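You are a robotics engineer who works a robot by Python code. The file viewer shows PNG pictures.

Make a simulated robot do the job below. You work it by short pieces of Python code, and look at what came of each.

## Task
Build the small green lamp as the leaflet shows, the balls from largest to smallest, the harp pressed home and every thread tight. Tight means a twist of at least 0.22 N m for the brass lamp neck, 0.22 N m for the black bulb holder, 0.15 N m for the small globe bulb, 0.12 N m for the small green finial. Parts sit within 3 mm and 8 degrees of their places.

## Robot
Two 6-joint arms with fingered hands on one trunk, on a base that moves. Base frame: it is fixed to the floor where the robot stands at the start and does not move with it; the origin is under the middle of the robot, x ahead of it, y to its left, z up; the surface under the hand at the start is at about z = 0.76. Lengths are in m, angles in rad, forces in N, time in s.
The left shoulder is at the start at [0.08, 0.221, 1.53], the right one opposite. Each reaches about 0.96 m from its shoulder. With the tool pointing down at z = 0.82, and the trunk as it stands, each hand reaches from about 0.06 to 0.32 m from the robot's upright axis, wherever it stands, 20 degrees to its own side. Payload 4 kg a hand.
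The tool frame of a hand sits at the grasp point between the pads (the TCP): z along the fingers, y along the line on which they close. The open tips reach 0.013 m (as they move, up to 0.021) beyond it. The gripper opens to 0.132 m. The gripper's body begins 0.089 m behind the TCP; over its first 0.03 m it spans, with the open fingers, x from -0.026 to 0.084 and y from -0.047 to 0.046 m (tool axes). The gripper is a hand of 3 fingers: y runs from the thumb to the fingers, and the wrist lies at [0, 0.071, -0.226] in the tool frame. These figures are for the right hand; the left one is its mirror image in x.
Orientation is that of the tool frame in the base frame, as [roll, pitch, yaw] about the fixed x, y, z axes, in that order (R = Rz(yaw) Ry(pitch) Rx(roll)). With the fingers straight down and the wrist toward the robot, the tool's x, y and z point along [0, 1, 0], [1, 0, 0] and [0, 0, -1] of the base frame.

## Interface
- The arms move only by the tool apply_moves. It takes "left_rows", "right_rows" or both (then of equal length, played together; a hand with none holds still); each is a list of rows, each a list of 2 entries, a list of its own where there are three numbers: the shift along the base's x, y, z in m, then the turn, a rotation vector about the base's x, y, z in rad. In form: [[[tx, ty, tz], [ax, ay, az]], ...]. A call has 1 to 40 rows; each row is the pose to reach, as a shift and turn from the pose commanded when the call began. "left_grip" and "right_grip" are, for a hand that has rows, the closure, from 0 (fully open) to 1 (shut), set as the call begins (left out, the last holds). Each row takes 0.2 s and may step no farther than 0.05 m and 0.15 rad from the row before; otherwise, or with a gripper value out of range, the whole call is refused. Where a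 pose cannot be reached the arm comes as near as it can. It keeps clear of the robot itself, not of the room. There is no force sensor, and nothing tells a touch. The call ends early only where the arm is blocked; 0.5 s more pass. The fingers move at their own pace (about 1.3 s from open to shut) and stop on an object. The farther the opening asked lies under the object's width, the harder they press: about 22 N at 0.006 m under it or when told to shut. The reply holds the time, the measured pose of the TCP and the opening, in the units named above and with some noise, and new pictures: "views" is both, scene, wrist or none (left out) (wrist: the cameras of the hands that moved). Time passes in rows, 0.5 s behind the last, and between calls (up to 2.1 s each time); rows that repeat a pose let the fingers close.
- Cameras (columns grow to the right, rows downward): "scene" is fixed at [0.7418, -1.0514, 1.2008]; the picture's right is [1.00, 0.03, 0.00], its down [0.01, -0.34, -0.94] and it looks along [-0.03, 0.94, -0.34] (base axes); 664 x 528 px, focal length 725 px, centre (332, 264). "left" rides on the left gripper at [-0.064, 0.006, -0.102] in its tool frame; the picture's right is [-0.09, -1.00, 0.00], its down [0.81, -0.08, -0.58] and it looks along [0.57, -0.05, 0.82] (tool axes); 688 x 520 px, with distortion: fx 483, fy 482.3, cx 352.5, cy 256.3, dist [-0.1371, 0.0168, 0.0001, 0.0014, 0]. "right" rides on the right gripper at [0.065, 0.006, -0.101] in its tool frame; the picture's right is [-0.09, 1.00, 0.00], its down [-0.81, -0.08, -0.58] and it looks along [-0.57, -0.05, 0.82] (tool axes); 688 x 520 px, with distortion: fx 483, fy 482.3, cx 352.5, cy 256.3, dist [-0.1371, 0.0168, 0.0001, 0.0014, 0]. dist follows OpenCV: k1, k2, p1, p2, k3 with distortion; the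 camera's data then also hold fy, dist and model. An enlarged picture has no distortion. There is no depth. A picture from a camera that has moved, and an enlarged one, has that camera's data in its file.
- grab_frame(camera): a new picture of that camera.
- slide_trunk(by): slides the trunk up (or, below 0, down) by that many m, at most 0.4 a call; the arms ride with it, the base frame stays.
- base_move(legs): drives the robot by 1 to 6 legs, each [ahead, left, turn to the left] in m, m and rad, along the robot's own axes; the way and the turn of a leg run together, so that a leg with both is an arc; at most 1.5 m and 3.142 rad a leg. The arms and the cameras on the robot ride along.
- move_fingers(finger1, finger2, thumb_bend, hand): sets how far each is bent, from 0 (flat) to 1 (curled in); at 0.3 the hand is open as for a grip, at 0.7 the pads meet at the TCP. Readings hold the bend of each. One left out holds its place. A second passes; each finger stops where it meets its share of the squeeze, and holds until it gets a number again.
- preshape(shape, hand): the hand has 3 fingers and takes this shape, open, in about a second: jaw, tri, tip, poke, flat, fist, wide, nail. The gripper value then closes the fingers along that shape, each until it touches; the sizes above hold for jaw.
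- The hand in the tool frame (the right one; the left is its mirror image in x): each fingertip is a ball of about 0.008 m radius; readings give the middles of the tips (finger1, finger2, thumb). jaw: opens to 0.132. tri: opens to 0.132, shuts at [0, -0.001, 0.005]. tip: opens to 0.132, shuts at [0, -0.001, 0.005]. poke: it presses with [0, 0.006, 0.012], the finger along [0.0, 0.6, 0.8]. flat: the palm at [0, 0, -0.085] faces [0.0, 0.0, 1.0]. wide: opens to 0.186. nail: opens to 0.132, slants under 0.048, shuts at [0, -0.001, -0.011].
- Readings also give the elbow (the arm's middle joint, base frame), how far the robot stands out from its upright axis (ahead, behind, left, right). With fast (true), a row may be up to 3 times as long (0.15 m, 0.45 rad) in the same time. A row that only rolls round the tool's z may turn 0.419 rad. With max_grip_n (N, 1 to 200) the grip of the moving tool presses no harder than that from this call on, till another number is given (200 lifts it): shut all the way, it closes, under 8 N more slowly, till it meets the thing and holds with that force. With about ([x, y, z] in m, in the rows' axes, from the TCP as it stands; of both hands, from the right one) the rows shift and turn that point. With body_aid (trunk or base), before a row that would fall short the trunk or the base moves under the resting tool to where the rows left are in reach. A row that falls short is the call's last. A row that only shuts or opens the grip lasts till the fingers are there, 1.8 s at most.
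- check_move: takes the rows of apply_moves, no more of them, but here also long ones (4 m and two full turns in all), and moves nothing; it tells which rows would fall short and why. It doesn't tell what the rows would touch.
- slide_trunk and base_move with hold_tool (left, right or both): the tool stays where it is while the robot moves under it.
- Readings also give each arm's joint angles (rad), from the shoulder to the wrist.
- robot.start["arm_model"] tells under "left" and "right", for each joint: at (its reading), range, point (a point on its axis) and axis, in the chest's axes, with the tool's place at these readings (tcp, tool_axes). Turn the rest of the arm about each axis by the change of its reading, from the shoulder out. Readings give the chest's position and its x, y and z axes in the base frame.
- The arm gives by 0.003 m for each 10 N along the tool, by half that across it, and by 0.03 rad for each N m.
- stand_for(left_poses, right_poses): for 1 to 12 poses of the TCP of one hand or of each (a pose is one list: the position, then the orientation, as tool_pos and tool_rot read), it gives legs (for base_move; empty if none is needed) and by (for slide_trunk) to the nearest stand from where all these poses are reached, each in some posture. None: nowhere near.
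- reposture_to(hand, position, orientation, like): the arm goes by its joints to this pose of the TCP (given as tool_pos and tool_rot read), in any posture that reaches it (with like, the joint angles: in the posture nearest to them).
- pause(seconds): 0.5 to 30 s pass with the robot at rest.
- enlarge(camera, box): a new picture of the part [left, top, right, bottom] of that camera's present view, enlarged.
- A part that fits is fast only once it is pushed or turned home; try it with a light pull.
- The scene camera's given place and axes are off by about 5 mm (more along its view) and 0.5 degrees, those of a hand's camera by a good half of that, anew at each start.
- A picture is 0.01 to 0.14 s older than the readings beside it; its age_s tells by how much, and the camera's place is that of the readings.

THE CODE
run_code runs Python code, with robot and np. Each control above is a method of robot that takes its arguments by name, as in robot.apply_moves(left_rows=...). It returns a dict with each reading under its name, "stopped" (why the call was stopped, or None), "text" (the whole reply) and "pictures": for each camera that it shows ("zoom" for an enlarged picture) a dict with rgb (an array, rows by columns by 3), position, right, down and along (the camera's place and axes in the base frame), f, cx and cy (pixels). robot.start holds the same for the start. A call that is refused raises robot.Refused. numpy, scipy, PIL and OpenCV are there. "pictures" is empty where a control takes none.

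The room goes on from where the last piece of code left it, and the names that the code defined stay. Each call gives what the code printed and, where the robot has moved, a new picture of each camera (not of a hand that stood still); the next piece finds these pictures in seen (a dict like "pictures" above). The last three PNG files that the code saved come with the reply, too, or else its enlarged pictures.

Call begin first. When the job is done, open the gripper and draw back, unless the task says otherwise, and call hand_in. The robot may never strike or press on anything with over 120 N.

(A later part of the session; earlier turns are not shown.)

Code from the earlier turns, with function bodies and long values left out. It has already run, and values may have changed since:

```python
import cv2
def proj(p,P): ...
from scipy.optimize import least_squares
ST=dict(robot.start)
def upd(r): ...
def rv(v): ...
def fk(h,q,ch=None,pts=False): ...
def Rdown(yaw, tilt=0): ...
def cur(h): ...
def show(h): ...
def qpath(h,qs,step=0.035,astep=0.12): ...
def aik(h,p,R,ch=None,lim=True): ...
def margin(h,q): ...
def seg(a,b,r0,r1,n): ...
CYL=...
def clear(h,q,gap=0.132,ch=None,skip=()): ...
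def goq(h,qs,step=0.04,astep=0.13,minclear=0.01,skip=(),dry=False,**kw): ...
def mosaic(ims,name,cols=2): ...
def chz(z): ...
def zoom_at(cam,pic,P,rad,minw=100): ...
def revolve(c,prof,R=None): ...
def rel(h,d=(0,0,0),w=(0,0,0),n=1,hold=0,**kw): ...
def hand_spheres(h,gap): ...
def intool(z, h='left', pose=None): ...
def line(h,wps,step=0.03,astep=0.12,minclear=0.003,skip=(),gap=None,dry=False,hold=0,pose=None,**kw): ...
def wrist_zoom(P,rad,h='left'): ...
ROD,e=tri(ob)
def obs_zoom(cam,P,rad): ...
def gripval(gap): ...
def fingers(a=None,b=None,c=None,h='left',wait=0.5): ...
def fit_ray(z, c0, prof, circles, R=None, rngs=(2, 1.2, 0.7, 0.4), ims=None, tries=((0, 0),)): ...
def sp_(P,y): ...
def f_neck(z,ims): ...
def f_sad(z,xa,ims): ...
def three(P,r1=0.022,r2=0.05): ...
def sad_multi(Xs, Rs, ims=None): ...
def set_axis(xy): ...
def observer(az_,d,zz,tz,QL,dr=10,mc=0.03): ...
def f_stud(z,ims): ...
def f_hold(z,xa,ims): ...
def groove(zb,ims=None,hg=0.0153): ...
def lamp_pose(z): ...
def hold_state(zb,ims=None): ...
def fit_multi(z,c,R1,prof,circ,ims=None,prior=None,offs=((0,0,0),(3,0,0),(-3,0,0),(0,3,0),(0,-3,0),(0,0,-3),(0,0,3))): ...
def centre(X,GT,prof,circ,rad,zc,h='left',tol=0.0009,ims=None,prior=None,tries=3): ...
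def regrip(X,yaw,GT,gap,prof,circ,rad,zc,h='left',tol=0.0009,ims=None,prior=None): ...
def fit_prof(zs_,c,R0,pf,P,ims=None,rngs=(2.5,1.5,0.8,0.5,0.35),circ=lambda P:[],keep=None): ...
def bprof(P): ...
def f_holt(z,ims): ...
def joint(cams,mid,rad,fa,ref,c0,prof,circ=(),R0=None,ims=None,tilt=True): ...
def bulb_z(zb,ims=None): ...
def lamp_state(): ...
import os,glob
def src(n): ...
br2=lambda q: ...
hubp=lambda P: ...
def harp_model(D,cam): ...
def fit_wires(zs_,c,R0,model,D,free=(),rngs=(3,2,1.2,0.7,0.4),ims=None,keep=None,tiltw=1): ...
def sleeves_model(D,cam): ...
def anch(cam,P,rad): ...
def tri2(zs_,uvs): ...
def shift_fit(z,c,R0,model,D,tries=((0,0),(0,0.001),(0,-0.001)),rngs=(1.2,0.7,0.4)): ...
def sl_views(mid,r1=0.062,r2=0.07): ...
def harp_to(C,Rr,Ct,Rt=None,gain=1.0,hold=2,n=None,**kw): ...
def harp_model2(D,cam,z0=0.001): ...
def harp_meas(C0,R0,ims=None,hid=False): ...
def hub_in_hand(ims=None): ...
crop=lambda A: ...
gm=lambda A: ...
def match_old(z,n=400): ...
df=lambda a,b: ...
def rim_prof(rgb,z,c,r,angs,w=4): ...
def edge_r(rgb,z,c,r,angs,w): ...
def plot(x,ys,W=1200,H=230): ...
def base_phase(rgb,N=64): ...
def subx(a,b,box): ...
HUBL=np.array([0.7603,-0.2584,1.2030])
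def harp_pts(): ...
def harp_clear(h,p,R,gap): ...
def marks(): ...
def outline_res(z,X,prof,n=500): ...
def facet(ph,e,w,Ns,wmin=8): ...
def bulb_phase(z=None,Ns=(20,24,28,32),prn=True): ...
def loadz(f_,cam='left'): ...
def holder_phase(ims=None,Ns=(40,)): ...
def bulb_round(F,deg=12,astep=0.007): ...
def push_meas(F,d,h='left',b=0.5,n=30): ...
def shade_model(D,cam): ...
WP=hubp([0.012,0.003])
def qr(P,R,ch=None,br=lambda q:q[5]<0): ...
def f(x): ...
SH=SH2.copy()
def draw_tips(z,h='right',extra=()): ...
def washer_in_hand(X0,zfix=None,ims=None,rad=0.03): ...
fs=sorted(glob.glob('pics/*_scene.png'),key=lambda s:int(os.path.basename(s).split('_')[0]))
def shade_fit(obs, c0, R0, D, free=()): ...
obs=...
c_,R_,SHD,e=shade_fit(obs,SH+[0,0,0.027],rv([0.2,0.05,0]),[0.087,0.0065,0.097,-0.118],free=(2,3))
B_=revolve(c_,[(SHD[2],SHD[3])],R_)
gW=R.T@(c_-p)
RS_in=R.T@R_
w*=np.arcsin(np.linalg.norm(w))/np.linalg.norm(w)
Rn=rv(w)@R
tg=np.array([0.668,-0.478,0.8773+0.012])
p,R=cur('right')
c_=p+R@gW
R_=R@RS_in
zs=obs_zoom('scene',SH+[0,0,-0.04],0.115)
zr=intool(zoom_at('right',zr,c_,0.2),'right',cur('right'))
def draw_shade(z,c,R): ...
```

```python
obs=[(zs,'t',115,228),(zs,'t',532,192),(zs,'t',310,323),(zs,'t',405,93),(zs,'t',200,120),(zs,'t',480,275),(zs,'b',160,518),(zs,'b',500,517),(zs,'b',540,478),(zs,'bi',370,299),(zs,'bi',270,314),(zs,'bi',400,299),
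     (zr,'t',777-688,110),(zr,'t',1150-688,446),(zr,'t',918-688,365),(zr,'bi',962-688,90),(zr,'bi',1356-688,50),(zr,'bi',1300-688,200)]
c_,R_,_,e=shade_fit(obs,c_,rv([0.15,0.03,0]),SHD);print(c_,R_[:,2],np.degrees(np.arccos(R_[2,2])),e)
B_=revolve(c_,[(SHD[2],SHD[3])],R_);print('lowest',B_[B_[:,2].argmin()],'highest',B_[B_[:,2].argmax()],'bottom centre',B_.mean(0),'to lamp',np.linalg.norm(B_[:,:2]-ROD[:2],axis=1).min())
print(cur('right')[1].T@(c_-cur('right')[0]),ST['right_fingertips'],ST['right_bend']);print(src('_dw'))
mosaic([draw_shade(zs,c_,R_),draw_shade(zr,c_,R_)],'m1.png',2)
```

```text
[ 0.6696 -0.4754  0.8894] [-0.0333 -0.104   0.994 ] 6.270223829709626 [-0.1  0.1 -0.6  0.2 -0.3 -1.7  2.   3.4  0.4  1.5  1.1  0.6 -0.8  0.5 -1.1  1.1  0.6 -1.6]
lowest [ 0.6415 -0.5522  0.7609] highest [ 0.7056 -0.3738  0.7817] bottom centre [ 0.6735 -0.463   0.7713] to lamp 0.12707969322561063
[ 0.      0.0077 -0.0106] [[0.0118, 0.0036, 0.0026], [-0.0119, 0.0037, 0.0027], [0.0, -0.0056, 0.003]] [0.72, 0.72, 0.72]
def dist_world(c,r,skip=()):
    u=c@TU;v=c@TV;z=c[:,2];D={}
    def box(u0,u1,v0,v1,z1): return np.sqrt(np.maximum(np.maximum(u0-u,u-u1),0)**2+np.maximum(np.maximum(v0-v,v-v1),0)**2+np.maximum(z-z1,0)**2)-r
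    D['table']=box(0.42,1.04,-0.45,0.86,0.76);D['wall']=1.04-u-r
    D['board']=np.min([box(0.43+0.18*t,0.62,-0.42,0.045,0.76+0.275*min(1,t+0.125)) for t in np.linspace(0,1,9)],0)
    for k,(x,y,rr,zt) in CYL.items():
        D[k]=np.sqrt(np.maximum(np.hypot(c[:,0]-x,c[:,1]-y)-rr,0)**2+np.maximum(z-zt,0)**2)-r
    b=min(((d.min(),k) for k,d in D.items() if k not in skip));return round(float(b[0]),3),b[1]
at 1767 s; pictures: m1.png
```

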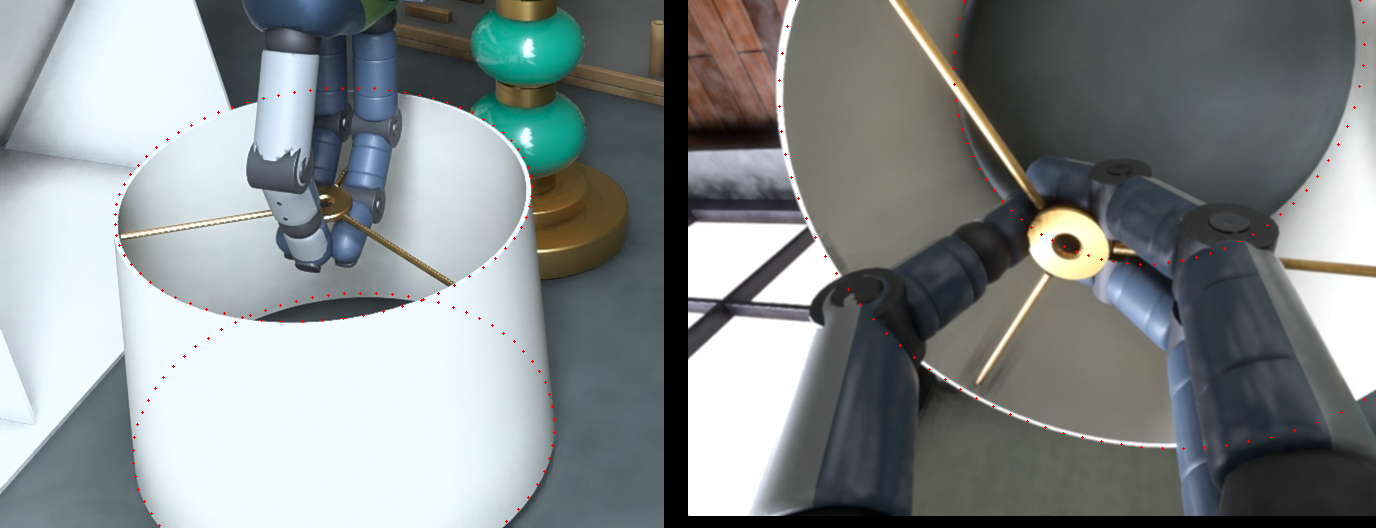

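```python
rel('right',[0.0008,0.011,-0.0105],n=10,hold=2)
ims=[obs_zoom('scene',SH+[0,0,-0.04],0.115)['rgb']]
for b in(0.69,0.66,0.63,0.58):
    fingers(b,b,b,h='right',wait=0)
upd(robot.pause(seconds=0.5))
ims.append(obs_zoom('scene',SH+[0,0,-0.04],0.115)['rgb'])
mosaic(ims,'m1.png',2);show('right')
```

```text
tips [[12.2, 10.0, 5.4], [-12.3, 10.2, 5.2], [0.5, -10.9, 4.1]] [0.69, 0.69, 0.69]
tips [[11.4, 14.6, 5.6], [-11.9, 13.9, 4.7], [-0.6, -16.0, 4.4]] [0.66, 0.66, 0.66]
tips [[12.3, 18.9, 4.3], [-12.0, 20.5, 5.0], [0.0, -20.8, 3.9]] [0.63, 0.63, 0.63]
tips [[12.1, 29.4, 5.2], [-11.5, 28.5, 5.1], [0.0, -30.4, 4.7]] [0.57, 0.57, 0.57]
right pos [ 0.6682 -0.4738  0.8713] rot [-2.944  0.018  2.86 ] gap 0.0459 q [-0.056  0.621  0.     0.768 -0.899 -1.485 -1.381] t 1773.5
at 1773 s; pictures: scene, right, m1.png
```

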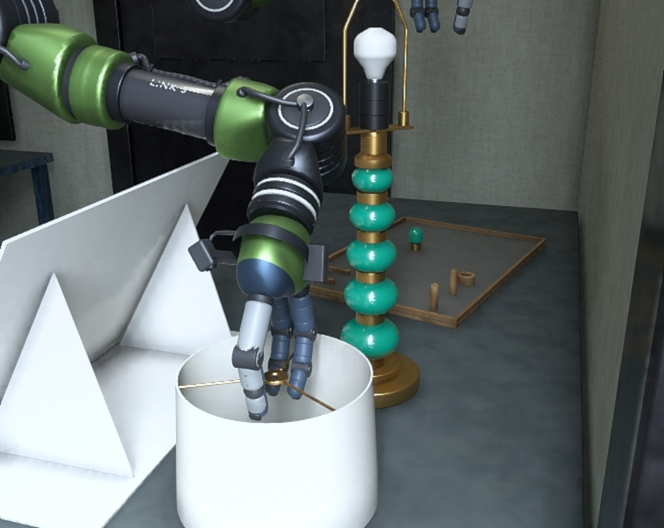

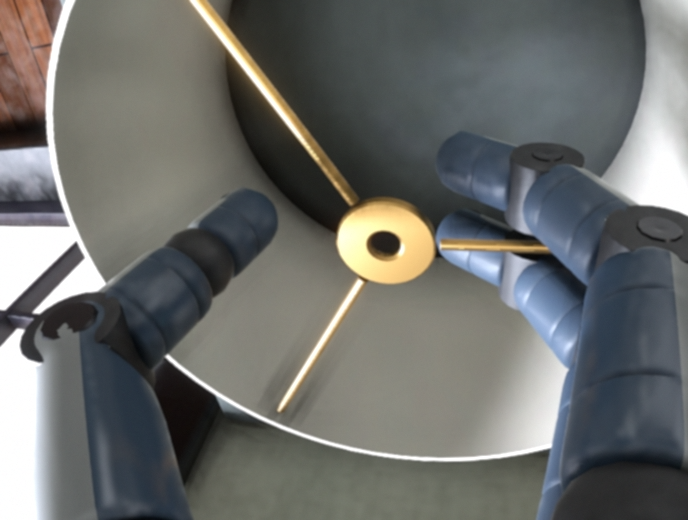

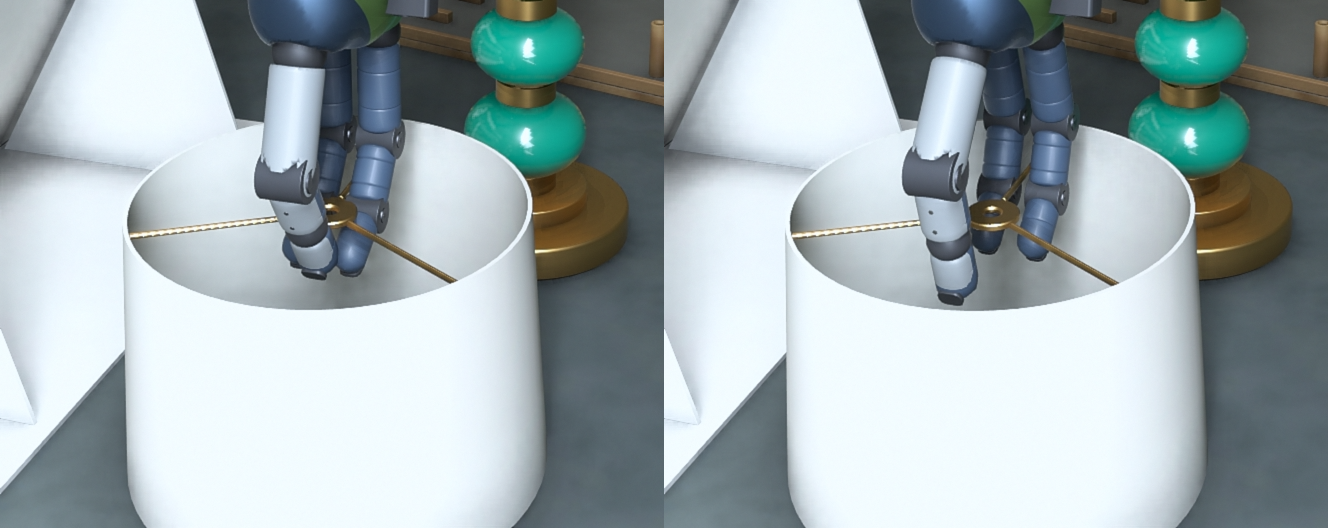

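```python
p,R=cur('right')
line('right',[(p+R@[0,0.003,-0.01],R),(p+R@[0,0.004,-0.04],R)],step=0.01,skip=('shade',))
SH=np.array([0.6705,-0.463,0.8773]);CYL['shade']=[SH[0],SH[1],0.098,0.884]
Rp=Rdown(np.radians(74))
line('right',[(SH+[0,0,0.075],Rp)],hold=2,skip=('shade',),astep=0.06)
upd(robot.preshape(shape='wide',hand='right'));upd(robot.pause(seconds=0.5));print(ST['right_fingertips'],ST['right_finger_gap'],ST['right_bend'],ST['right_shape'])
ims=[];X,e,R=washer_in_hand(SH,SH[2],ims)
ims.append(obs_zoom('scene',SH+[0,0,0.08],0.1)['rgb']);mosaic(ims,'m1.png',2)
```

```text
line 6 clear (0.024, 'harpB') margin 0.43 arms 0.312
line 4 clear (0.035, 'harpB') margin 0.34 arms 0.312
[[0.0117, 0.1021, -0.0114], [-0.0117, 0.1021, -0.0124], [0.0002, -0.1035, -0.0142]] 0.1859 [0.02, 0.02, 0.12] wide
washer [ 0.6688 -0.4655  0.8773] in hand [-0.5 -2.6 76.9] 0.82
at 1779 s; pictures: scene, right, m1.png
```

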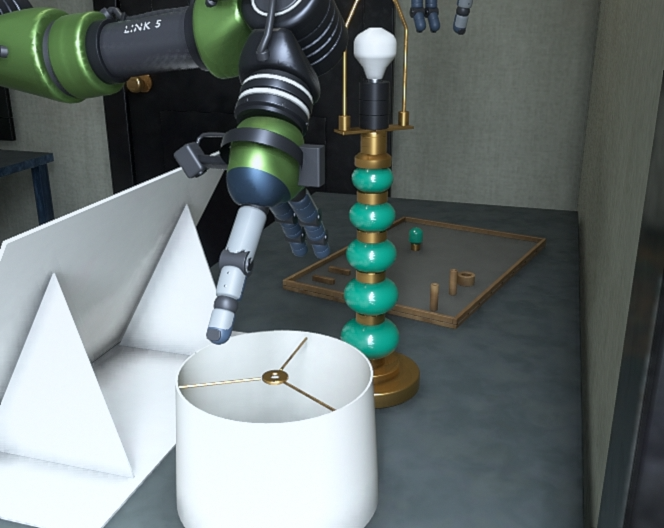

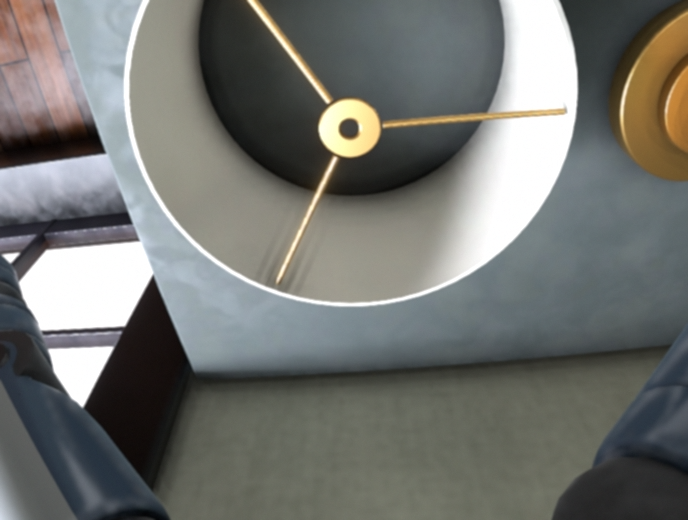

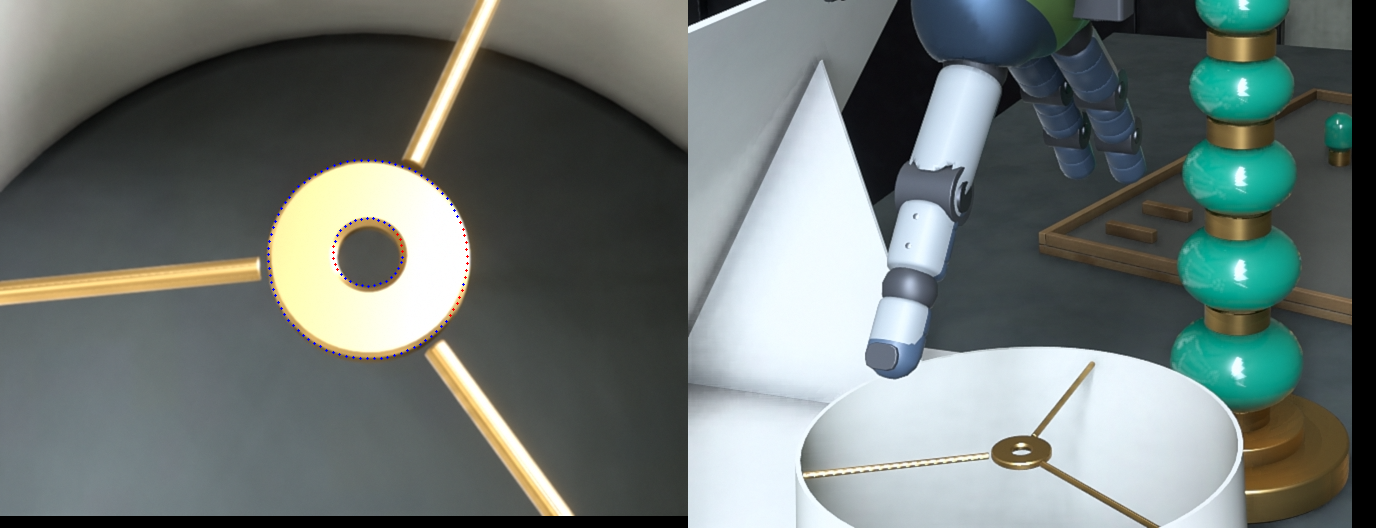

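```python
SH=np.array([0.669,-0.4653,0.8773]);CYL['shade']=[SH[0],SH[1],0.098,0.884]
def wide_spheres(h,gap):
    s=1 if h=='right' else -1;L=[]
    for x,sg in((0.012,1),(-0.012,1),(0,-1)):
        L+=seg([x,sg*0.103,-0.013],[x,sg*0.092,-0.035],0.009,0.011,3)+seg([x,sg*0.092,-0.035],[x,sg*0.075,-0.06],0.011,0.012,4)[1:]+seg([x,sg*0.075,-0.06],[x,sg*0.035,-0.095],0.012,0.012,4)[1:]
    L+=seg([0,-0.02,-0.118],[0,0.02,-0.118],0.03,0.03,3)+[(np.array([0,0,-0.128]),0.036),(np.array([s*0.068,0.004,-0.108]),0.021),(np.array([s*0.045,0,-0.125]),0.018),(np.array([-s*0.034,0,-0.126]),0.013),(np.array([-s*0.028,0,-0.111]),0.011)]+seg([0,0.014,-0.16],[0,0.071,-0.226],0.036,0.055,4)
    return np.array([l[0] for l in L]),np.array([l[1] for l in L])
_hs=hand_spheres
def hand_spheres(h,gap): return wide_spheres(h,gap) if gap>0.14 else _hs(h,gap)
for y in(30,40,50,60,90,105,120,135):
  for dz in(0.06,0.0):
    q=qr(SH+[0,0,dz-0.022],Rdown(np.radians(y)));print(y,dz,None if q is None else (q.round(2),round(margin('right',q),2),clear('right',q,0.186,skip=('shade',))))
```

```text
30 0.06 (array([ 0.03,  0.84,  0.  ,  0.56, -0.52, -1.86, -0.87]), np.float64(0.15), (0.071, 'board'))
30 0.0 None
40 0.06 (array([ 0.02,  0.77,  0.  ,  0.68, -0.6 , -1.82, -1.05]), np.float64(0.18), (0.077, 'board'))
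40 0.0 None
50 0.06 (array([ 0.01,  0.72,  0.  ,  0.78, -0.65, -1.77, -1.21]), np.float64(0.24), (0.07, 'board'))
50 0.0 None
60 0.06 (array([ 0.01,  0.66,  0.  ,  0.88, -0.68, -1.7 , -1.37]), np.float64(0.31), (0.066, 'board'))
60 0.0 (array([ 0.01,  0.75,  0.  ,  0.53, -0.68, -1.5 , -1.21]), np.float64(0.5), (0.057, 'board'))
90 0.06 (array([ 0.01,  0.53,  0.  ,  1.11, -0.67, -1.44, -1.84]), np.float64(0.57), (0.059, 'board'))
90 0.0 (array([ 0.01,  0.56,  0.  ,  0.88, -0.7 , -1.28, -1.71]), np.float64(0.73), (0.023, 'board'))
105 0.06 (array([ 0.02,  0.47,  0.  ,  1.2 , -0.6 , -1.3 , -2.09]), np.float64(0.71), (0.054, 'board'))
105 0.0 (array([ 0.02,  0.49,  0.  ,  0.99, -0.64, -1.15, -1.97]), np.float64(0.86), (0.015, 'board'))
120 0.06 (array([ 0.04,  0.43,  0.  ,  1.27, -0.48, -1.18, -2.36]), np.float64(0.64), (0.051, 'board'))
120 0.0 (array([ 0.04,  0.44,  0.  ,  1.07, -0.52, -1.01, -2.26]), np.float64(0.74), (0.012, 'board'))
135 0.06 (array([ 0.07,  0.4 ,  0.  ,  1.32, -0.31, -1.08, -2.66]), np.float64(0.34), (0.047, 'board'))
135 0.0 (array([ 0.07,  0.41,  0.  ,  1.12, -0.34, -0.91, -2.59]), np.float64(0.41), (0.01, 'board'))
at 1779 s; pictures: none, as the robot has not moved
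```

```python
line('right',[(SH+[0,0,0.05],Rdown(np.radians(35)))],hold=2,astep=0.1)
p,R=cur('right');z=obs_zoom('scene',p+[0,0,0.03],0.1);ims=[draw_tips(z)]
rel('right',[0,0,0],hold=3,grip=0.075,max_grip_n=6);print(ST['right_fingertips'],ST['right_finger_gap'],ST['right_bend'],ST['right_shape'])
p,R=cur('right');ims.append(draw_tips(obs_zoom('scene',p+[0,0,0.03],0.1)))
for t in(1,2):
    P=p+R@np.array(ST['right_fingertips'][t]);z=obs_zoom('scene',P+[0,0,0.012],0.028);im=z['rgb'].copy()
    a,b=proj(z,np.array([P+[0,0,-0.02],P+[0,0,0.04]]));cv2.line(im,tuple(map(int,a)),tuple(map(int,b)),(0,255,0),1);z=dict(z,rgb=im);ims.append(draw_tips(z))
mosaic(ims,'m1.png',2)
```

```text
line 7 clear (0.048, 'shade') margin 0.12 arms 0.312
[[0.0115, 0.0938, -0.0077], [-0.0119, 0.0943, -0.0078], [0.0004, -0.0957, -0.0089]] 0.1733 [0.11, 0.11, 0.31] wide
at 1782 s; pictures: scene, right, m1.png
```

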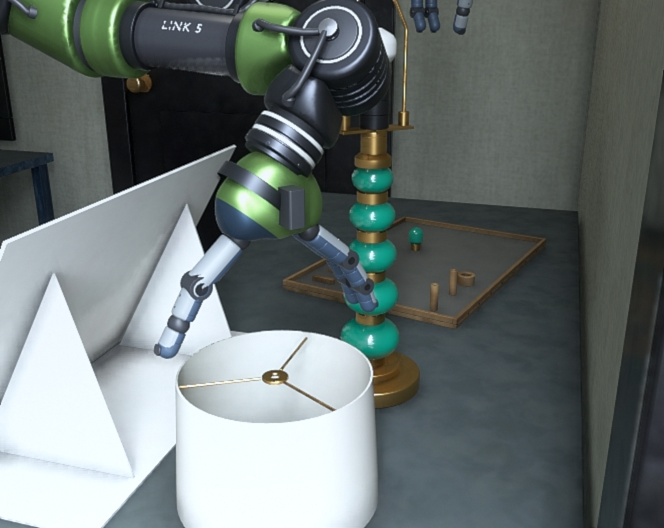

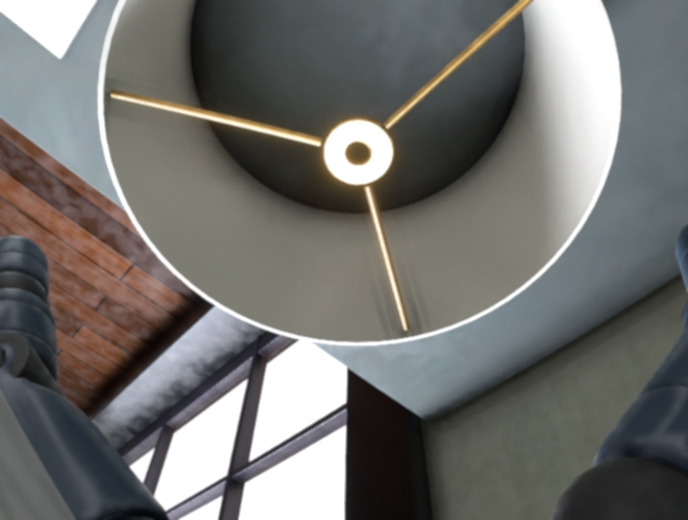

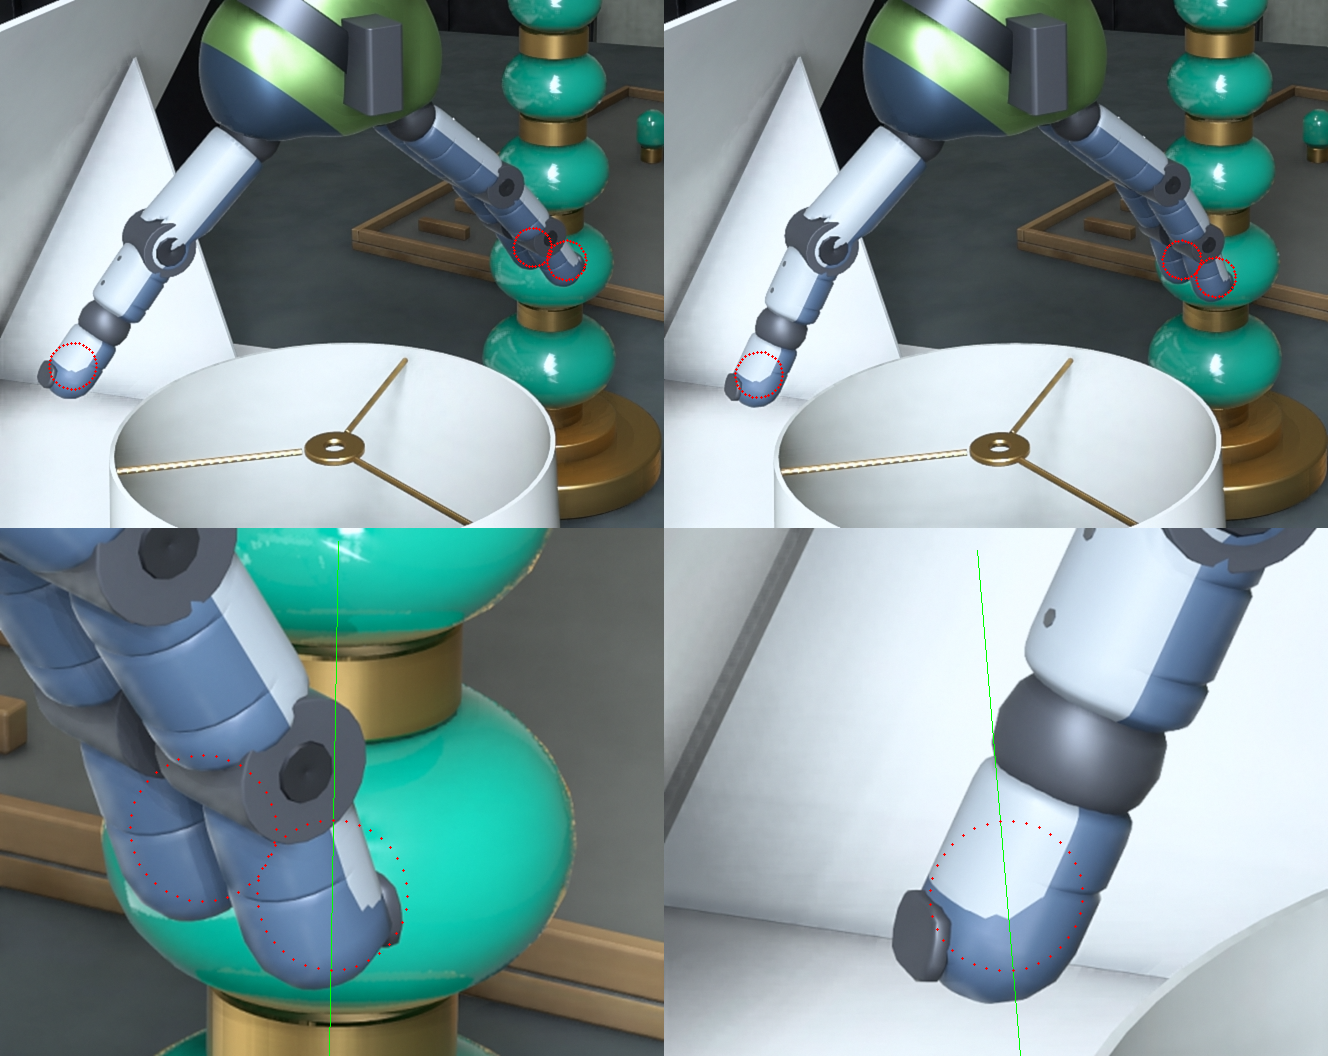

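```python
upd(robot.preshape(shape='jaw',hand='right'))
rel('right',[0,0,0],hold=2,grip=gripval(0.036),max_grip_n=200)
ev=lambda a:np.array([np.cos(np.radians(a)),np.sin(np.radians(a)),0])
def rim_pose(c,phi,tilt,inside='thumb',depth=0.016):
    P=c+ev(phi)*0.087+[0,0,0.0065-depth]
    R=Rdown(np.radians(phi),np.radians(tilt)) if inside=='thumb' else Rdown(np.radians(phi+180),-np.radians(tilt))
    return P-R@[0,0,0.005],R
WT=np.r_[HUBL[:2],1.209]
def info(P,R,z,skip=(),gap=0.03):
    out=[]
    for q in aik('right',P,R,chz(z)):
        if q[5]<0: out.append((q.round(2).tolist(),round(float(margin('right',q)),2),clear('right',q,gap,chz(z),skip=skip)))
    return out[0] if out else None
for inside in('thumb','fingers'):
  for phi in(215,230,250,270,290):
    print(inside,phi)
    for z in(1.42,1.46,1.5): print('  pick',z,info(*rim_pose(SH,phi,0,inside),z,('shade',)))
    print('  high',info(*rim_pose(WT+[0,0,0.15],phi-17.5,12,inside),1.58));print('  seat',info(*rim_pose(WT,phi-17.5,12,inside),1.58))
```

```text
thumb 215
  pick 1.42 ([0.38, 0.4, 0.0, 1.31, 0.67, -1.49, 1.88], 0.51, (0.01, 'board'))
  pick 1.46 ([0.38, 0.4, 0.0, 1.19, 0.67, -1.4, 1.81], 0.61, (0.017, 'board'))
  pick 1.5 ([0.38, 0.42, 0.0, 1.04, 0.69, -1.3, 1.73], 0.71, (0.024, 'board'))
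  high None
  seat ([-0.17, 0.55, 0.0, 1.62, 0.19, -1.71, 2.79], 0.21, (0.005, 'harp'))
thumb 230
  pick 1.42 ([0.4, 0.53, 0.0, 1.11, 0.7, -1.61, 1.62], 0.4, (0.015, 'board'))
  pick 1.46 ([0.4, 0.54, 0.0, 0.96, 0.7, -1.51, 1.54], 0.5, (0.03, 'board'))
  pick 1.5 ([0.4, 0.58, 0.0, 0.77, 0.71, -1.4, 1.44], 0.61, (0.038, 'board'))
  high None
  seat ([-0.13, 0.58, 0.0, 1.56, 0.32, -1.75, 2.54], 0.26, (0.005, 'harp'))
thumb 250
  pick 1.42 ([0.38, 0.75, 0.0, 0.72, 0.66, -1.69, 1.26], 0.31, (0.042, 'board'))
  pick 1.46 ([0.38, 0.84, 0.0, 0.43, 0.66, -1.53, 1.14], 0.39, (0.065, 'board'))
  pick 1.5 None
  high None
  seat ([-0.09, 0.66, 0.0, 1.42, 0.45, -1.82, 2.2], 0.19, (0.005, 'harp'))
thumb 270
  pick 1.42 None
  pick 1.46 None
  pick 1.5 None
  high None
  seat ([-0.07, 0.76, 0.0, 1.23, 0.52, -1.9, 1.86], 0.11, (0.005, 'harp'))
thumb 290
  pick 1.42 None
  pick 1.46 None
  pick 1.5 None
  high None
  seat ([-0.08, 0.88, 0.0, 1.0, 0.51, -1.96, 1.5], 0.04, (0.005, 'harp'))
fingers 215
  pick 1.42 ([0.15, 0.58, 0.0, 1.01, -0.63, -1.92, -1.17], 0.09, (0.023, 'board'))
  pick 1.46 ([0.15, 0.61, 0.0, 0.85, -0.61, -1.81, -1.09], 0.2, (0.026, 'board'))
  pick 1.5 ([0.15, 0.67, 0.0, 0.62, -0.59, -1.67, -0.99], 0.34, (0.026, 'board'))
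  high None
  seat None
fingers 230
  pick 1.42 ([0.15, 0.6, 0.0, 0.99, -0.68, -1.75, -1.38], 0.26, (0.025, 'board'))
  pick 1.46 ([0.15, 0.62, 0.0, 0.83, -0.67, -1.64, -1.29], 0.36, (0.035, 'board'))
  pick 1.5 ([0.15, 0.7, 0.0, 0.57, -0.67, -1.5, -1.18], 0.51, (0.035, 'board'))
  high None
  seat None
fingers 250
  pick 1.42 ([0.15, 0.62, 0.0, 0.95, -0.7, -1.51, -1.64], 0.49, (0.027, 'board'))
  pick 1.46 ([0.15, 0.65, 0.0, 0.78, -0.71, -1.41, -1.55], 0.6, (0.047, 'board'))
  pick 1.5 ([0.15, 0.74, 0.0, 0.49, -0.74, -1.26, -1.41], 0.46, (0.057, 'board'))
  high None
  seat None
fingers 270
  pick 1.42 ([0.15, 0.64, 0.0, 0.92, -0.65, -1.28, -1.9], 0.72, (0.03, 'board'))
  pick 1.46 ([0.15, 0.68, 0.0, 0.73, -0.69, -1.17, -1.8], 0.7, (0.052, 'board'))
  pick 1.5 ([0.15, 0.8, 0.0, 0.38, -0.77, -1.0, -1.63], 0.35, (0.078, 'board'))
  high None
  seat ([-0.29, 0.83, 0.0, 1.02, -0.96, -1.98, -1.61], 0.03, (0.006, 'harp'))
fingers 290
  pick 1.42 ([0.14, 0.66, 0.0, 0.88, -0.55, -1.08, -2.2], 0.8, (0.033, 'board'))
  pick 1.46 ([0.14, 0.7, 0.0, 0.69, -0.6, -0.95, -2.1], 0.65, (0.057, 'board'))
  pick 1.5 None
  high ([-0.29, 0.96, 0.0, 1.23, -0.99, -1.9, -2.09], 0.1, (0.126, 'harp'))
  seat ([-0.29, 0.79, 0.0, 1.09, -0.92, -1.73, -1.84], 0.28, (0.006, 'harp'))
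at 1786 s; pictures: scene, right
```

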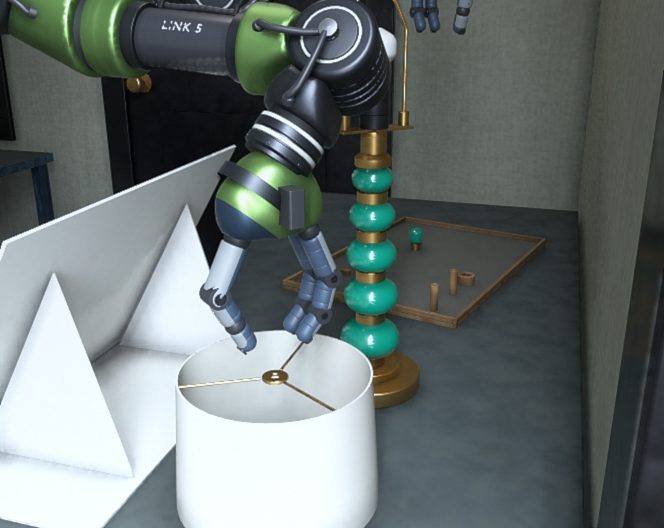

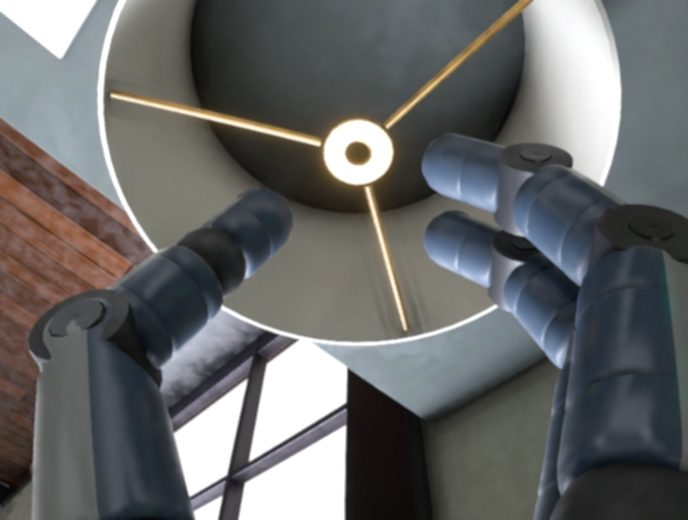

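```python
def rim_pose(c,phi,tilt,inside='thumb',depth=0.016):
    P=c+ev(phi)*0.087+[0,0,0.0065-depth]
    R=Rdown(np.radians(phi),-np.radians(tilt)) if inside=='thumb' else Rdown(np.radians(phi+180),np.radians(tilt))
    return P-R@[0,0,0.005],R
print(rim_pose(SH,180,12)[1][:,2],rim_pose(SH,180,12,'fingers')[1][:,2])
for inside in('thumb','fingers'):
  for phi in(230,240,250,270,290):
    print(inside,phi)
    for t in(-3,12): print('  pick',t,info(*rim_pose(SH,phi,t,inside),1.46,('shade',)))
    for t in(5,12,20): print('  high',t,info(*rim_pose(WT+[0,0,0.15],phi-17.5,t,inside),1.58))
    print('  seat',info(*rim_pose(WT,phi-17.5,12,inside),1.58))
```

```text
[ 0.2079 -0.     -0.9781] [ 0.2079 -0.     -0.9781]
thumb 230
  pick -3 ([0.37, 0.54, 0.0, 0.98, 0.65, -1.5, 1.57], 0.5, (0.032, 'board'))
  pick 12 ([0.48, 0.56, 0.0, 0.87, 0.91, -1.54, 1.42], 0.47, (0.009, 'board'))
  high 5 ([-0.04, 0.69, 0.0, 1.83, 0.57, -1.87, 2.68], 0.13, (0.132, 'harp'))
  high 12 ([0.0, 0.64, 0.0, 1.9, 0.66, -1.78, 2.68], 0.22, (0.134, 'harp'))
  high 20 ([0.05, 0.57, 0.0, 1.96, 0.75, -1.67, 2.67], 0.33, (0.138, 'harp'))
  seat ([0.0, 0.39, 0.0, 1.79, 0.64, -1.5, 2.47], 0.51, (0.026, 'harp'))
thumb 240
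  pick -3 ([0.37, 0.65, 0.0, 0.8, 0.64, -1.55, 1.39], 0.46, (0.042, 'board'))
  pick 12 ([0.47, 0.75, 0.0, 0.53, 0.87, -1.57, 1.2], 0.44, (0.035, 'board'))
  high 5 ([0.0, 0.74, 0.0, 1.74, 0.7, -1.91, 2.55], 0.1, (0.132, 'harp'))
  high 12 ([0.05, 0.69, 0.0, 1.79, 0.8, -1.83, 2.55], 0.18, (0.134, 'harp'))
  high 20 ([0.1, 0.63, 0.0, 1.83, 0.91, -1.73, 2.53], 0.28, (0.138, 'harp'))
  seat ([0.05, 0.46, 0.0, 1.68, 0.76, -1.58, 2.3], 0.43, (0.026, 'harp'))
thumb 250
  pick -3 ([0.36, 0.79, 0.0, 0.53, 0.61, -1.54, 1.18], 0.46, (0.062, 'board'))
  pick 12 None
  high 5 ([0.03, 0.79, 0.0, 1.62, 0.8, -1.95, 2.4], 0.06, (0.132, 'harp'))
  high 12 ([0.07, 0.75, 0.0, 1.65, 0.91, -1.88, 2.4], 0.13, (0.134, 'harp'))
  high 20 ([0.12, 0.7, 0.0, 1.68, 1.04, -1.79, 2.39], 0.22, (0.138, 'harp'))
  seat ([0.07, 0.54, 0.0, 1.54, 0.86, -1.67, 2.15], 0.34, (0.026, 'harp'))
thumb 270
  pick -3 None
  pick 12 None
  high 5 None
  high 12 ([0.09, 0.91, 0.0, 1.33, 1.05, -2.0, 2.09], 0.0, (0.134, 'harp'))
  high 20 ([0.13, 0.89, 0.0, 1.31, 1.19, -1.95, 2.09], 0.06, (0.138, 'harp'))
  seat ([0.09, 0.73, 0.0, 1.2, 0.95, -1.84, 1.82], 0.17, (0.026, 'harp'))
thumb 290
  pick -3 None
  pick 12 None
  high 5 None
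  high 12 None
  high 20 None
  seat ([0.06, 1.0, 0.0, 0.67, 0.9, -1.94, 1.41], 0.06, (0.026, 'harp'))
fingers 230
  pick -3 ([0.13, 0.64, 0.0, 0.78, -0.72, -1.65, -1.26], 0.36, (0.037, 'board'))
  pick 12 ([0.23, 0.57, 0.0, 0.95, -0.48, -1.61, -1.39], 0.4, (0.025, 'board'))
  high 5 None
  high 12 None
  high 20 None
  seat None
fingers 240
  pick -3 ([0.13, 0.65, 0.0, 0.77, -0.75, -1.53, -1.39], 0.47, (0.045, 'board'))
  pick 12 ([0.24, 0.62, 0.0, 0.87, -0.49, -1.49, -1.53], 0.51, (0.039, 'board'))
  high 5 None
  high 12 None
  high 20 None
  seat None
fingers 250
  pick -3 ([0.13, 0.65, 0.0, 0.77, -0.76, -1.41, -1.51], 0.6, (0.045, 'board'))
  pick 12 ([0.23, 0.67, 0.0, 0.77, -0.49, -1.38, -1.66], 0.63, (0.054, 'board'))
  high 5 None
  high 12 None
  high 20 None
  seat None
fingers 270
  pick -3 ([0.13, 0.66, 0.0, 0.75, -0.74, -1.17, -1.77], 0.72, (0.047, 'board'))
  pick 12 ([0.22, 0.79, 0.0, 0.54, -0.47, -1.13, -1.92], 0.51, (0.076, 'board'))
  high 5 None
  high 12 None
  high 20 None
  seat ([-0.14, 0.77, 0.0, 1.2, -0.54, -2.0, -1.63], 0.0, (0.027, 'harp'))
fingers 290
  pick -3 ([0.13, 0.66, 0.0, 0.74, -0.65, -0.95, -2.07], 0.71, (0.048, 'board'))
  pick 12 None
  high 5 ([-0.18, 1.01, 0.0, 1.19, -0.67, -2.0, -2.07], 0.01, (0.132, 'harp'))
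  high 12 None
  high 20 None
  seat ([-0.14, 0.85, 0.0, 1.07, -0.49, -1.79, -1.9], 0.22, (0.027, 'harp'))
at 1786 s; pictures: none, as the robot has not moved
```

```python
PHI0=240
P0_,R0p=rim_pose(SH,PHI0,-3)
qb=qr(P0_+[0,0,0.09],R0p);qa=qr(cur('right')[0]+[0,-0.03,0.06],Rdown(np.radians(45)));print(qa,qb)
Q=qpath('right',[qa,qb],0.04,0.13)
for q in Q[::3]: print(q.round(2),fk('right',q)[0].round(3),clear('right',q,0.04))
goq('right',[qa,qb],dry=True)
```

```text
[ 0.0637  0.7576  0.      0.9175 -0.6712 -1.9284 -1.2949] [ 0.3716  0.6122  0.      1.1141  0.655  -1.7748  1.5591]
[ 0.05  0.76  0.    0.82 -0.62 -1.92 -1.15] [ 0.67  -0.481  0.957] (0.06, 'shade')
[ 0.09  0.75  0.    0.93 -0.56 -1.92 -1.06] [ 0.687 -0.505  0.98 ] (0.08, 'shade')
[ 0.13  0.73  0.    0.96 -0.39 -1.9  -0.7 ] [ 0.705 -0.521  0.975] (0.071, 'shade')
[ 0.17  0.71  0.    0.98 -0.23 -1.88 -0.34] [ 0.713 -0.54   0.974] (0.066, 'shade')
[ 0.2   0.69  0.    1.01 -0.06 -1.86  0.01] [ 0.71  -0.559  0.973] (0.063, 'shade')
[ 0.24  0.67  0.    1.03  0.1  -1.84  0.37] [ 0.696 -0.573  0.97 ] (0.06, 'shade')
[ 0.28  0.65  0.    1.06  0.27 -1.82  0.73] [ 0.676 -0.577  0.965] (0.057, 'shade')
[ 0.32  0.64  0.    1.08  0.43 -1.8   1.08] [ 0.653 -0.569  0.961] (0.057, 'shade')
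[ 0.36  0.62  0.    1.11  0.6  -1.78  1.44] [ 0.632 -0.549  0.961] (0.061, 'shade')
rows 26 clear (0.057, 'shade') margin 0.079
at 1786 s; pictures: none, as the robot has not moved
```

```python
goq('right',[qa,qb])
line('right',[(P0_+[0,0,0.035],R0p)],hold=2,skip=('shade',))
p,R=cur('right')
zr=wrist_zoom(p+[0,0,-0.02],0.05,'right');zs=obs_zoom('scene',p+[0,0,-0.01],0.05)
ring=revolve(SH,[(0.087,0.0065)])
mosaic([draw_tips(zr,extra=[ring]),draw_tips(zs,extra=[ring])],'m1.png',2);show('right')
```

```text
rows 26 clear (0.057, 'shade') margin 0.079
right pos [ 0.6282 -0.5411  0.9609] rot [ 3.09   0.003 -0.523] gap 0.0363 q [ 0.37   0.609  0.     1.117  0.656 -1.775  1.56 ] t 1791.5
line 2 clear (0.063, 'board') margin 0.30 arms 0.312
right pos [ 0.625  -0.5416  0.9063] rot [ 3.088 -0.004 -0.523] gap 0.0363 q [ 0.374  0.602  0.     0.972  0.642 -1.649  1.461] t 1792.9
at 1793 s; pictures: scene, right, m1.png
```

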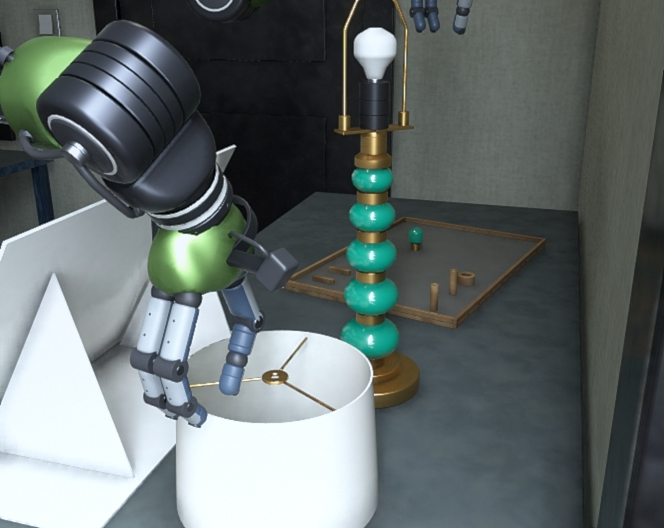

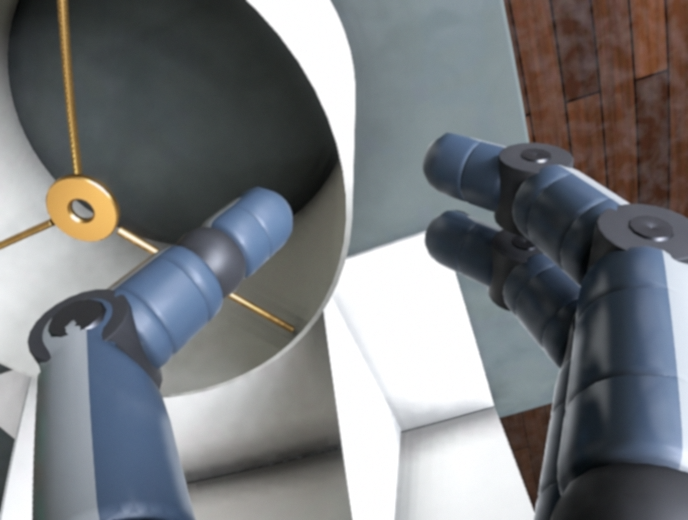

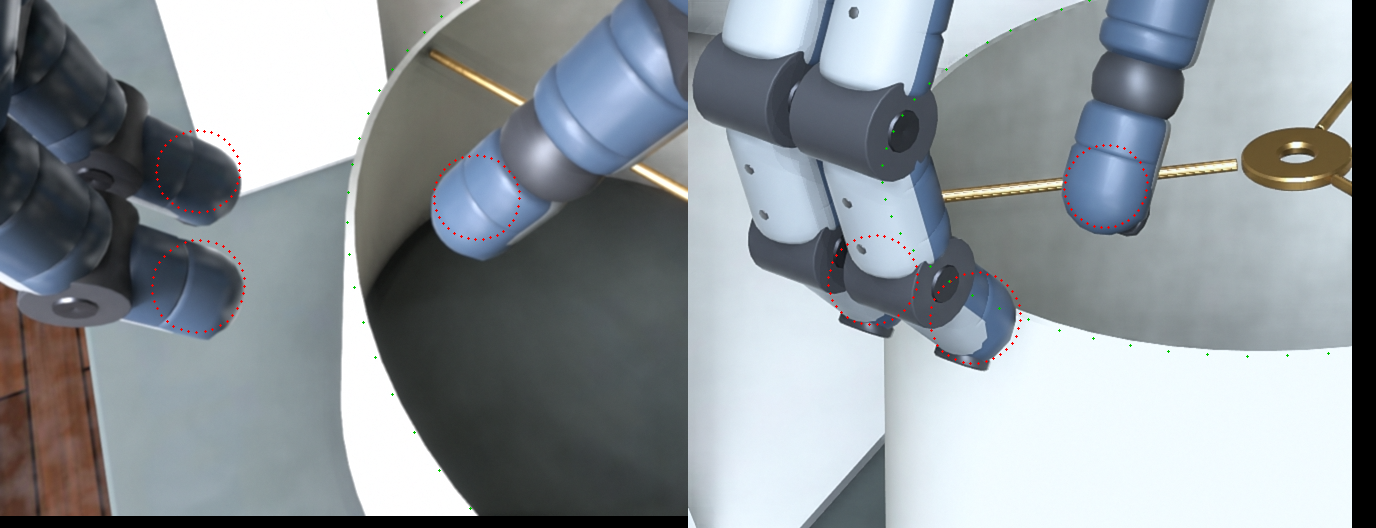

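```python
P0_,R0p=rim_pose(SH,PHI0,-3,depth=0.02)
line('right',[(P0_,R0p)],hold=2,skip=('shade',),step=0.01)
rel('right',[0,0,0],hold=3,grip=gripval(0.012))
p,R=cur('right');ims=[draw_tips(wrist_zoom(p,0.04,'right'))]
rel('right',[0,0,0],hold=5,grip=1.0,max_grip_n=200);print(ST['right_fingertips'],ST['right_finger_gap'],ST['right_bend'])
ims+=[draw_tips(wrist_zoom(p,0.04,'right')),obs_zoom('scene',SH+[0,0,-0.04],0.115)['rgb']]
mosaic(ims,'m1.png',2);show('right')
```

```text
line 4 clear (0.04, 'board') margin 0.40 arms 0.312
[[0.0123, 0.0066, 0.0052], [-0.0113, 0.0084, 0.0047], [0.0002, -0.007, 0.0031]] 0.0 [0.71, 0.7, 0.71]
right pos [ 0.627  -0.5414  0.8702] rot [ 3.086  0.002 -0.522] gap 0.0 q [ 0.372  0.641  0.     0.803  0.639 -1.546  1.386] t 1798.0
at 1798 s; pictures: scene, right, m1.png
```

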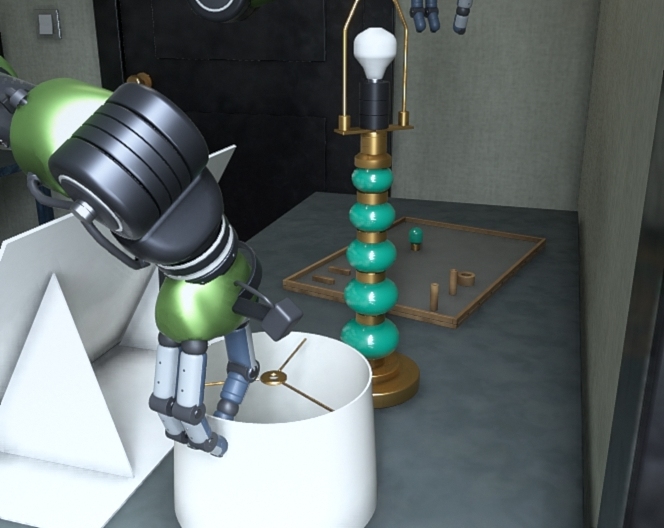

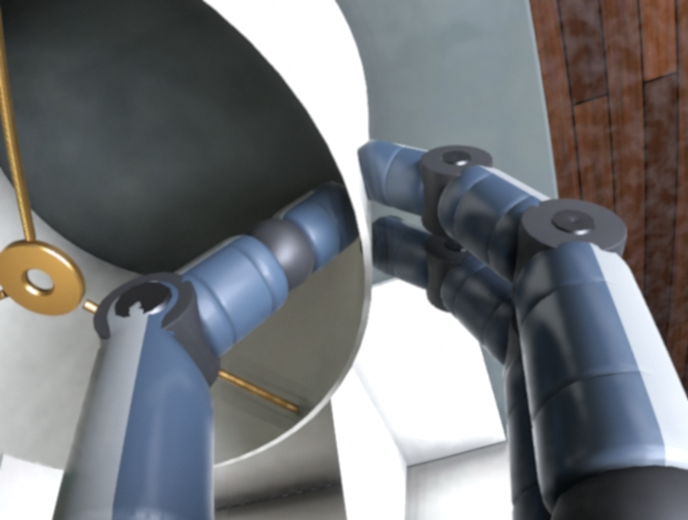

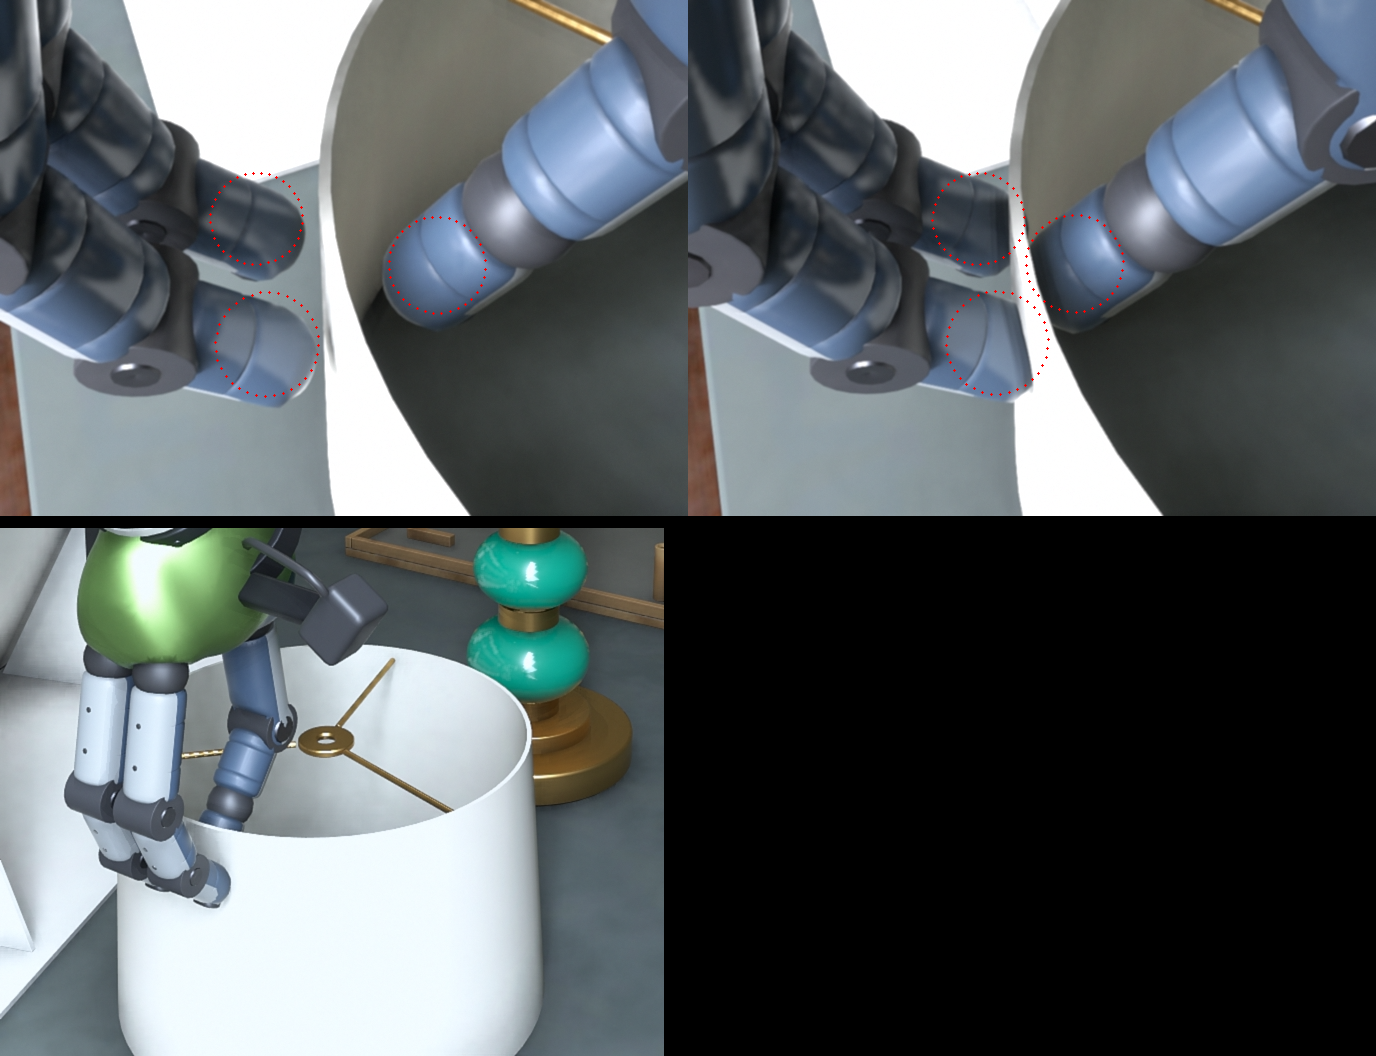

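```python
def ring_model(D,cam):
    # the drum's top rim (outer edge on the far side, inner on the near side are both near r) and its two side lines
    rt,zt,rb,zb=D;P=[];T=[];caz=np.arctan2(cam[1],cam[0]);dd=np.linalg.norm(cam[:2])
    for a in np.linspace(0,2*np.pi,90,endpoint=False):
        r_=rt if np.cos(a-caz)<0.1 else rt-0.002
        P.append([r_*np.cos(a),r_*np.sin(a),zt]);T.append([-np.sin(a),np.cos(a),0])
    sl=(rb-rt)/(zt-zb);r0=rt+sl*(zt-cam[2]);al=np.arccos(np.clip(r0/dd,-1,1))
    for k in(1,-1):
        a=caz+k*al
        for f in np.linspace(0.05,0.95,30):
            r_=rt+(rb-rt)*f;P.append([r_*np.cos(a),r_*np.sin(a),zt+(zb-zt)*f]);T.append([sl*np.cos(a),sl*np.sin(a),-1])
    for a in np.linspace(caz-al,caz+al,40): P.append([rb*np.cos(a),rb*np.sin(a),zb]);T.append([-np.sin(a),np.cos(a),0])
    return np.array(P),np.array(T)
p0,R0_=cur('right');gW0=R0_.T@(SH+[-0.001,-0.002,0]-p0)
def wash_tool(g,ims=None):
    p,R=cur('right');z=wrist_zoom(p+R@g,0.025,'right')
    if z is None: print('hub out of view');return g
    best=None
    for d in([0,0,0],[0,0,0.004],[0,0,0.008],[0,0,0.012],[0,0,-0.004]):
        im=[];X,gd=fit_ray(z,p+R@(g+d),WP,[(0.0042,0.0015)],ims=im,rngs=(3,2,1.2,0.7,0.4))
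        if best is None or gd>best[0]: best=(gd,X,im)
    if ims is not None: ims+=best[2]
    g2=R.T@(best[1]-p);print('hub in hand',(g2*1000).round(1),best[0],'gap',ST['right_finger_gap']);return g2
ims=[];g0=wash_tool(gW0,ims)
rel('right',[0,0,0.02],n=10,hold=3)
g1=wash_tool(g0,ims)
upd(robot.pause(seconds=5));g2=wash_tool(g1)
ims.append(obs_zoom('scene',SH+[0,0,-0.04],0.115)['rgb'])
mosaic(ims,'m1.png',2);show('right')
```

```text
hub in hand [  1.2 -84.3 -14. ] 0.71 gap 0.0
hub in hand [  1.2 -87.6  -6.2] 0.5 gap 0.0
hub in hand [ -0.5 -90.2  -3.6] 0.6 gap 0.0
right pos [ 0.6279 -0.5399  0.8886] rot [ 3.086  0.002 -0.522] gap 0.0 q [ 0.37   0.618  0.     0.897  0.639 -1.604  1.429] t 1805.7
at 1806 s; pictures: scene, right, m1.png
```

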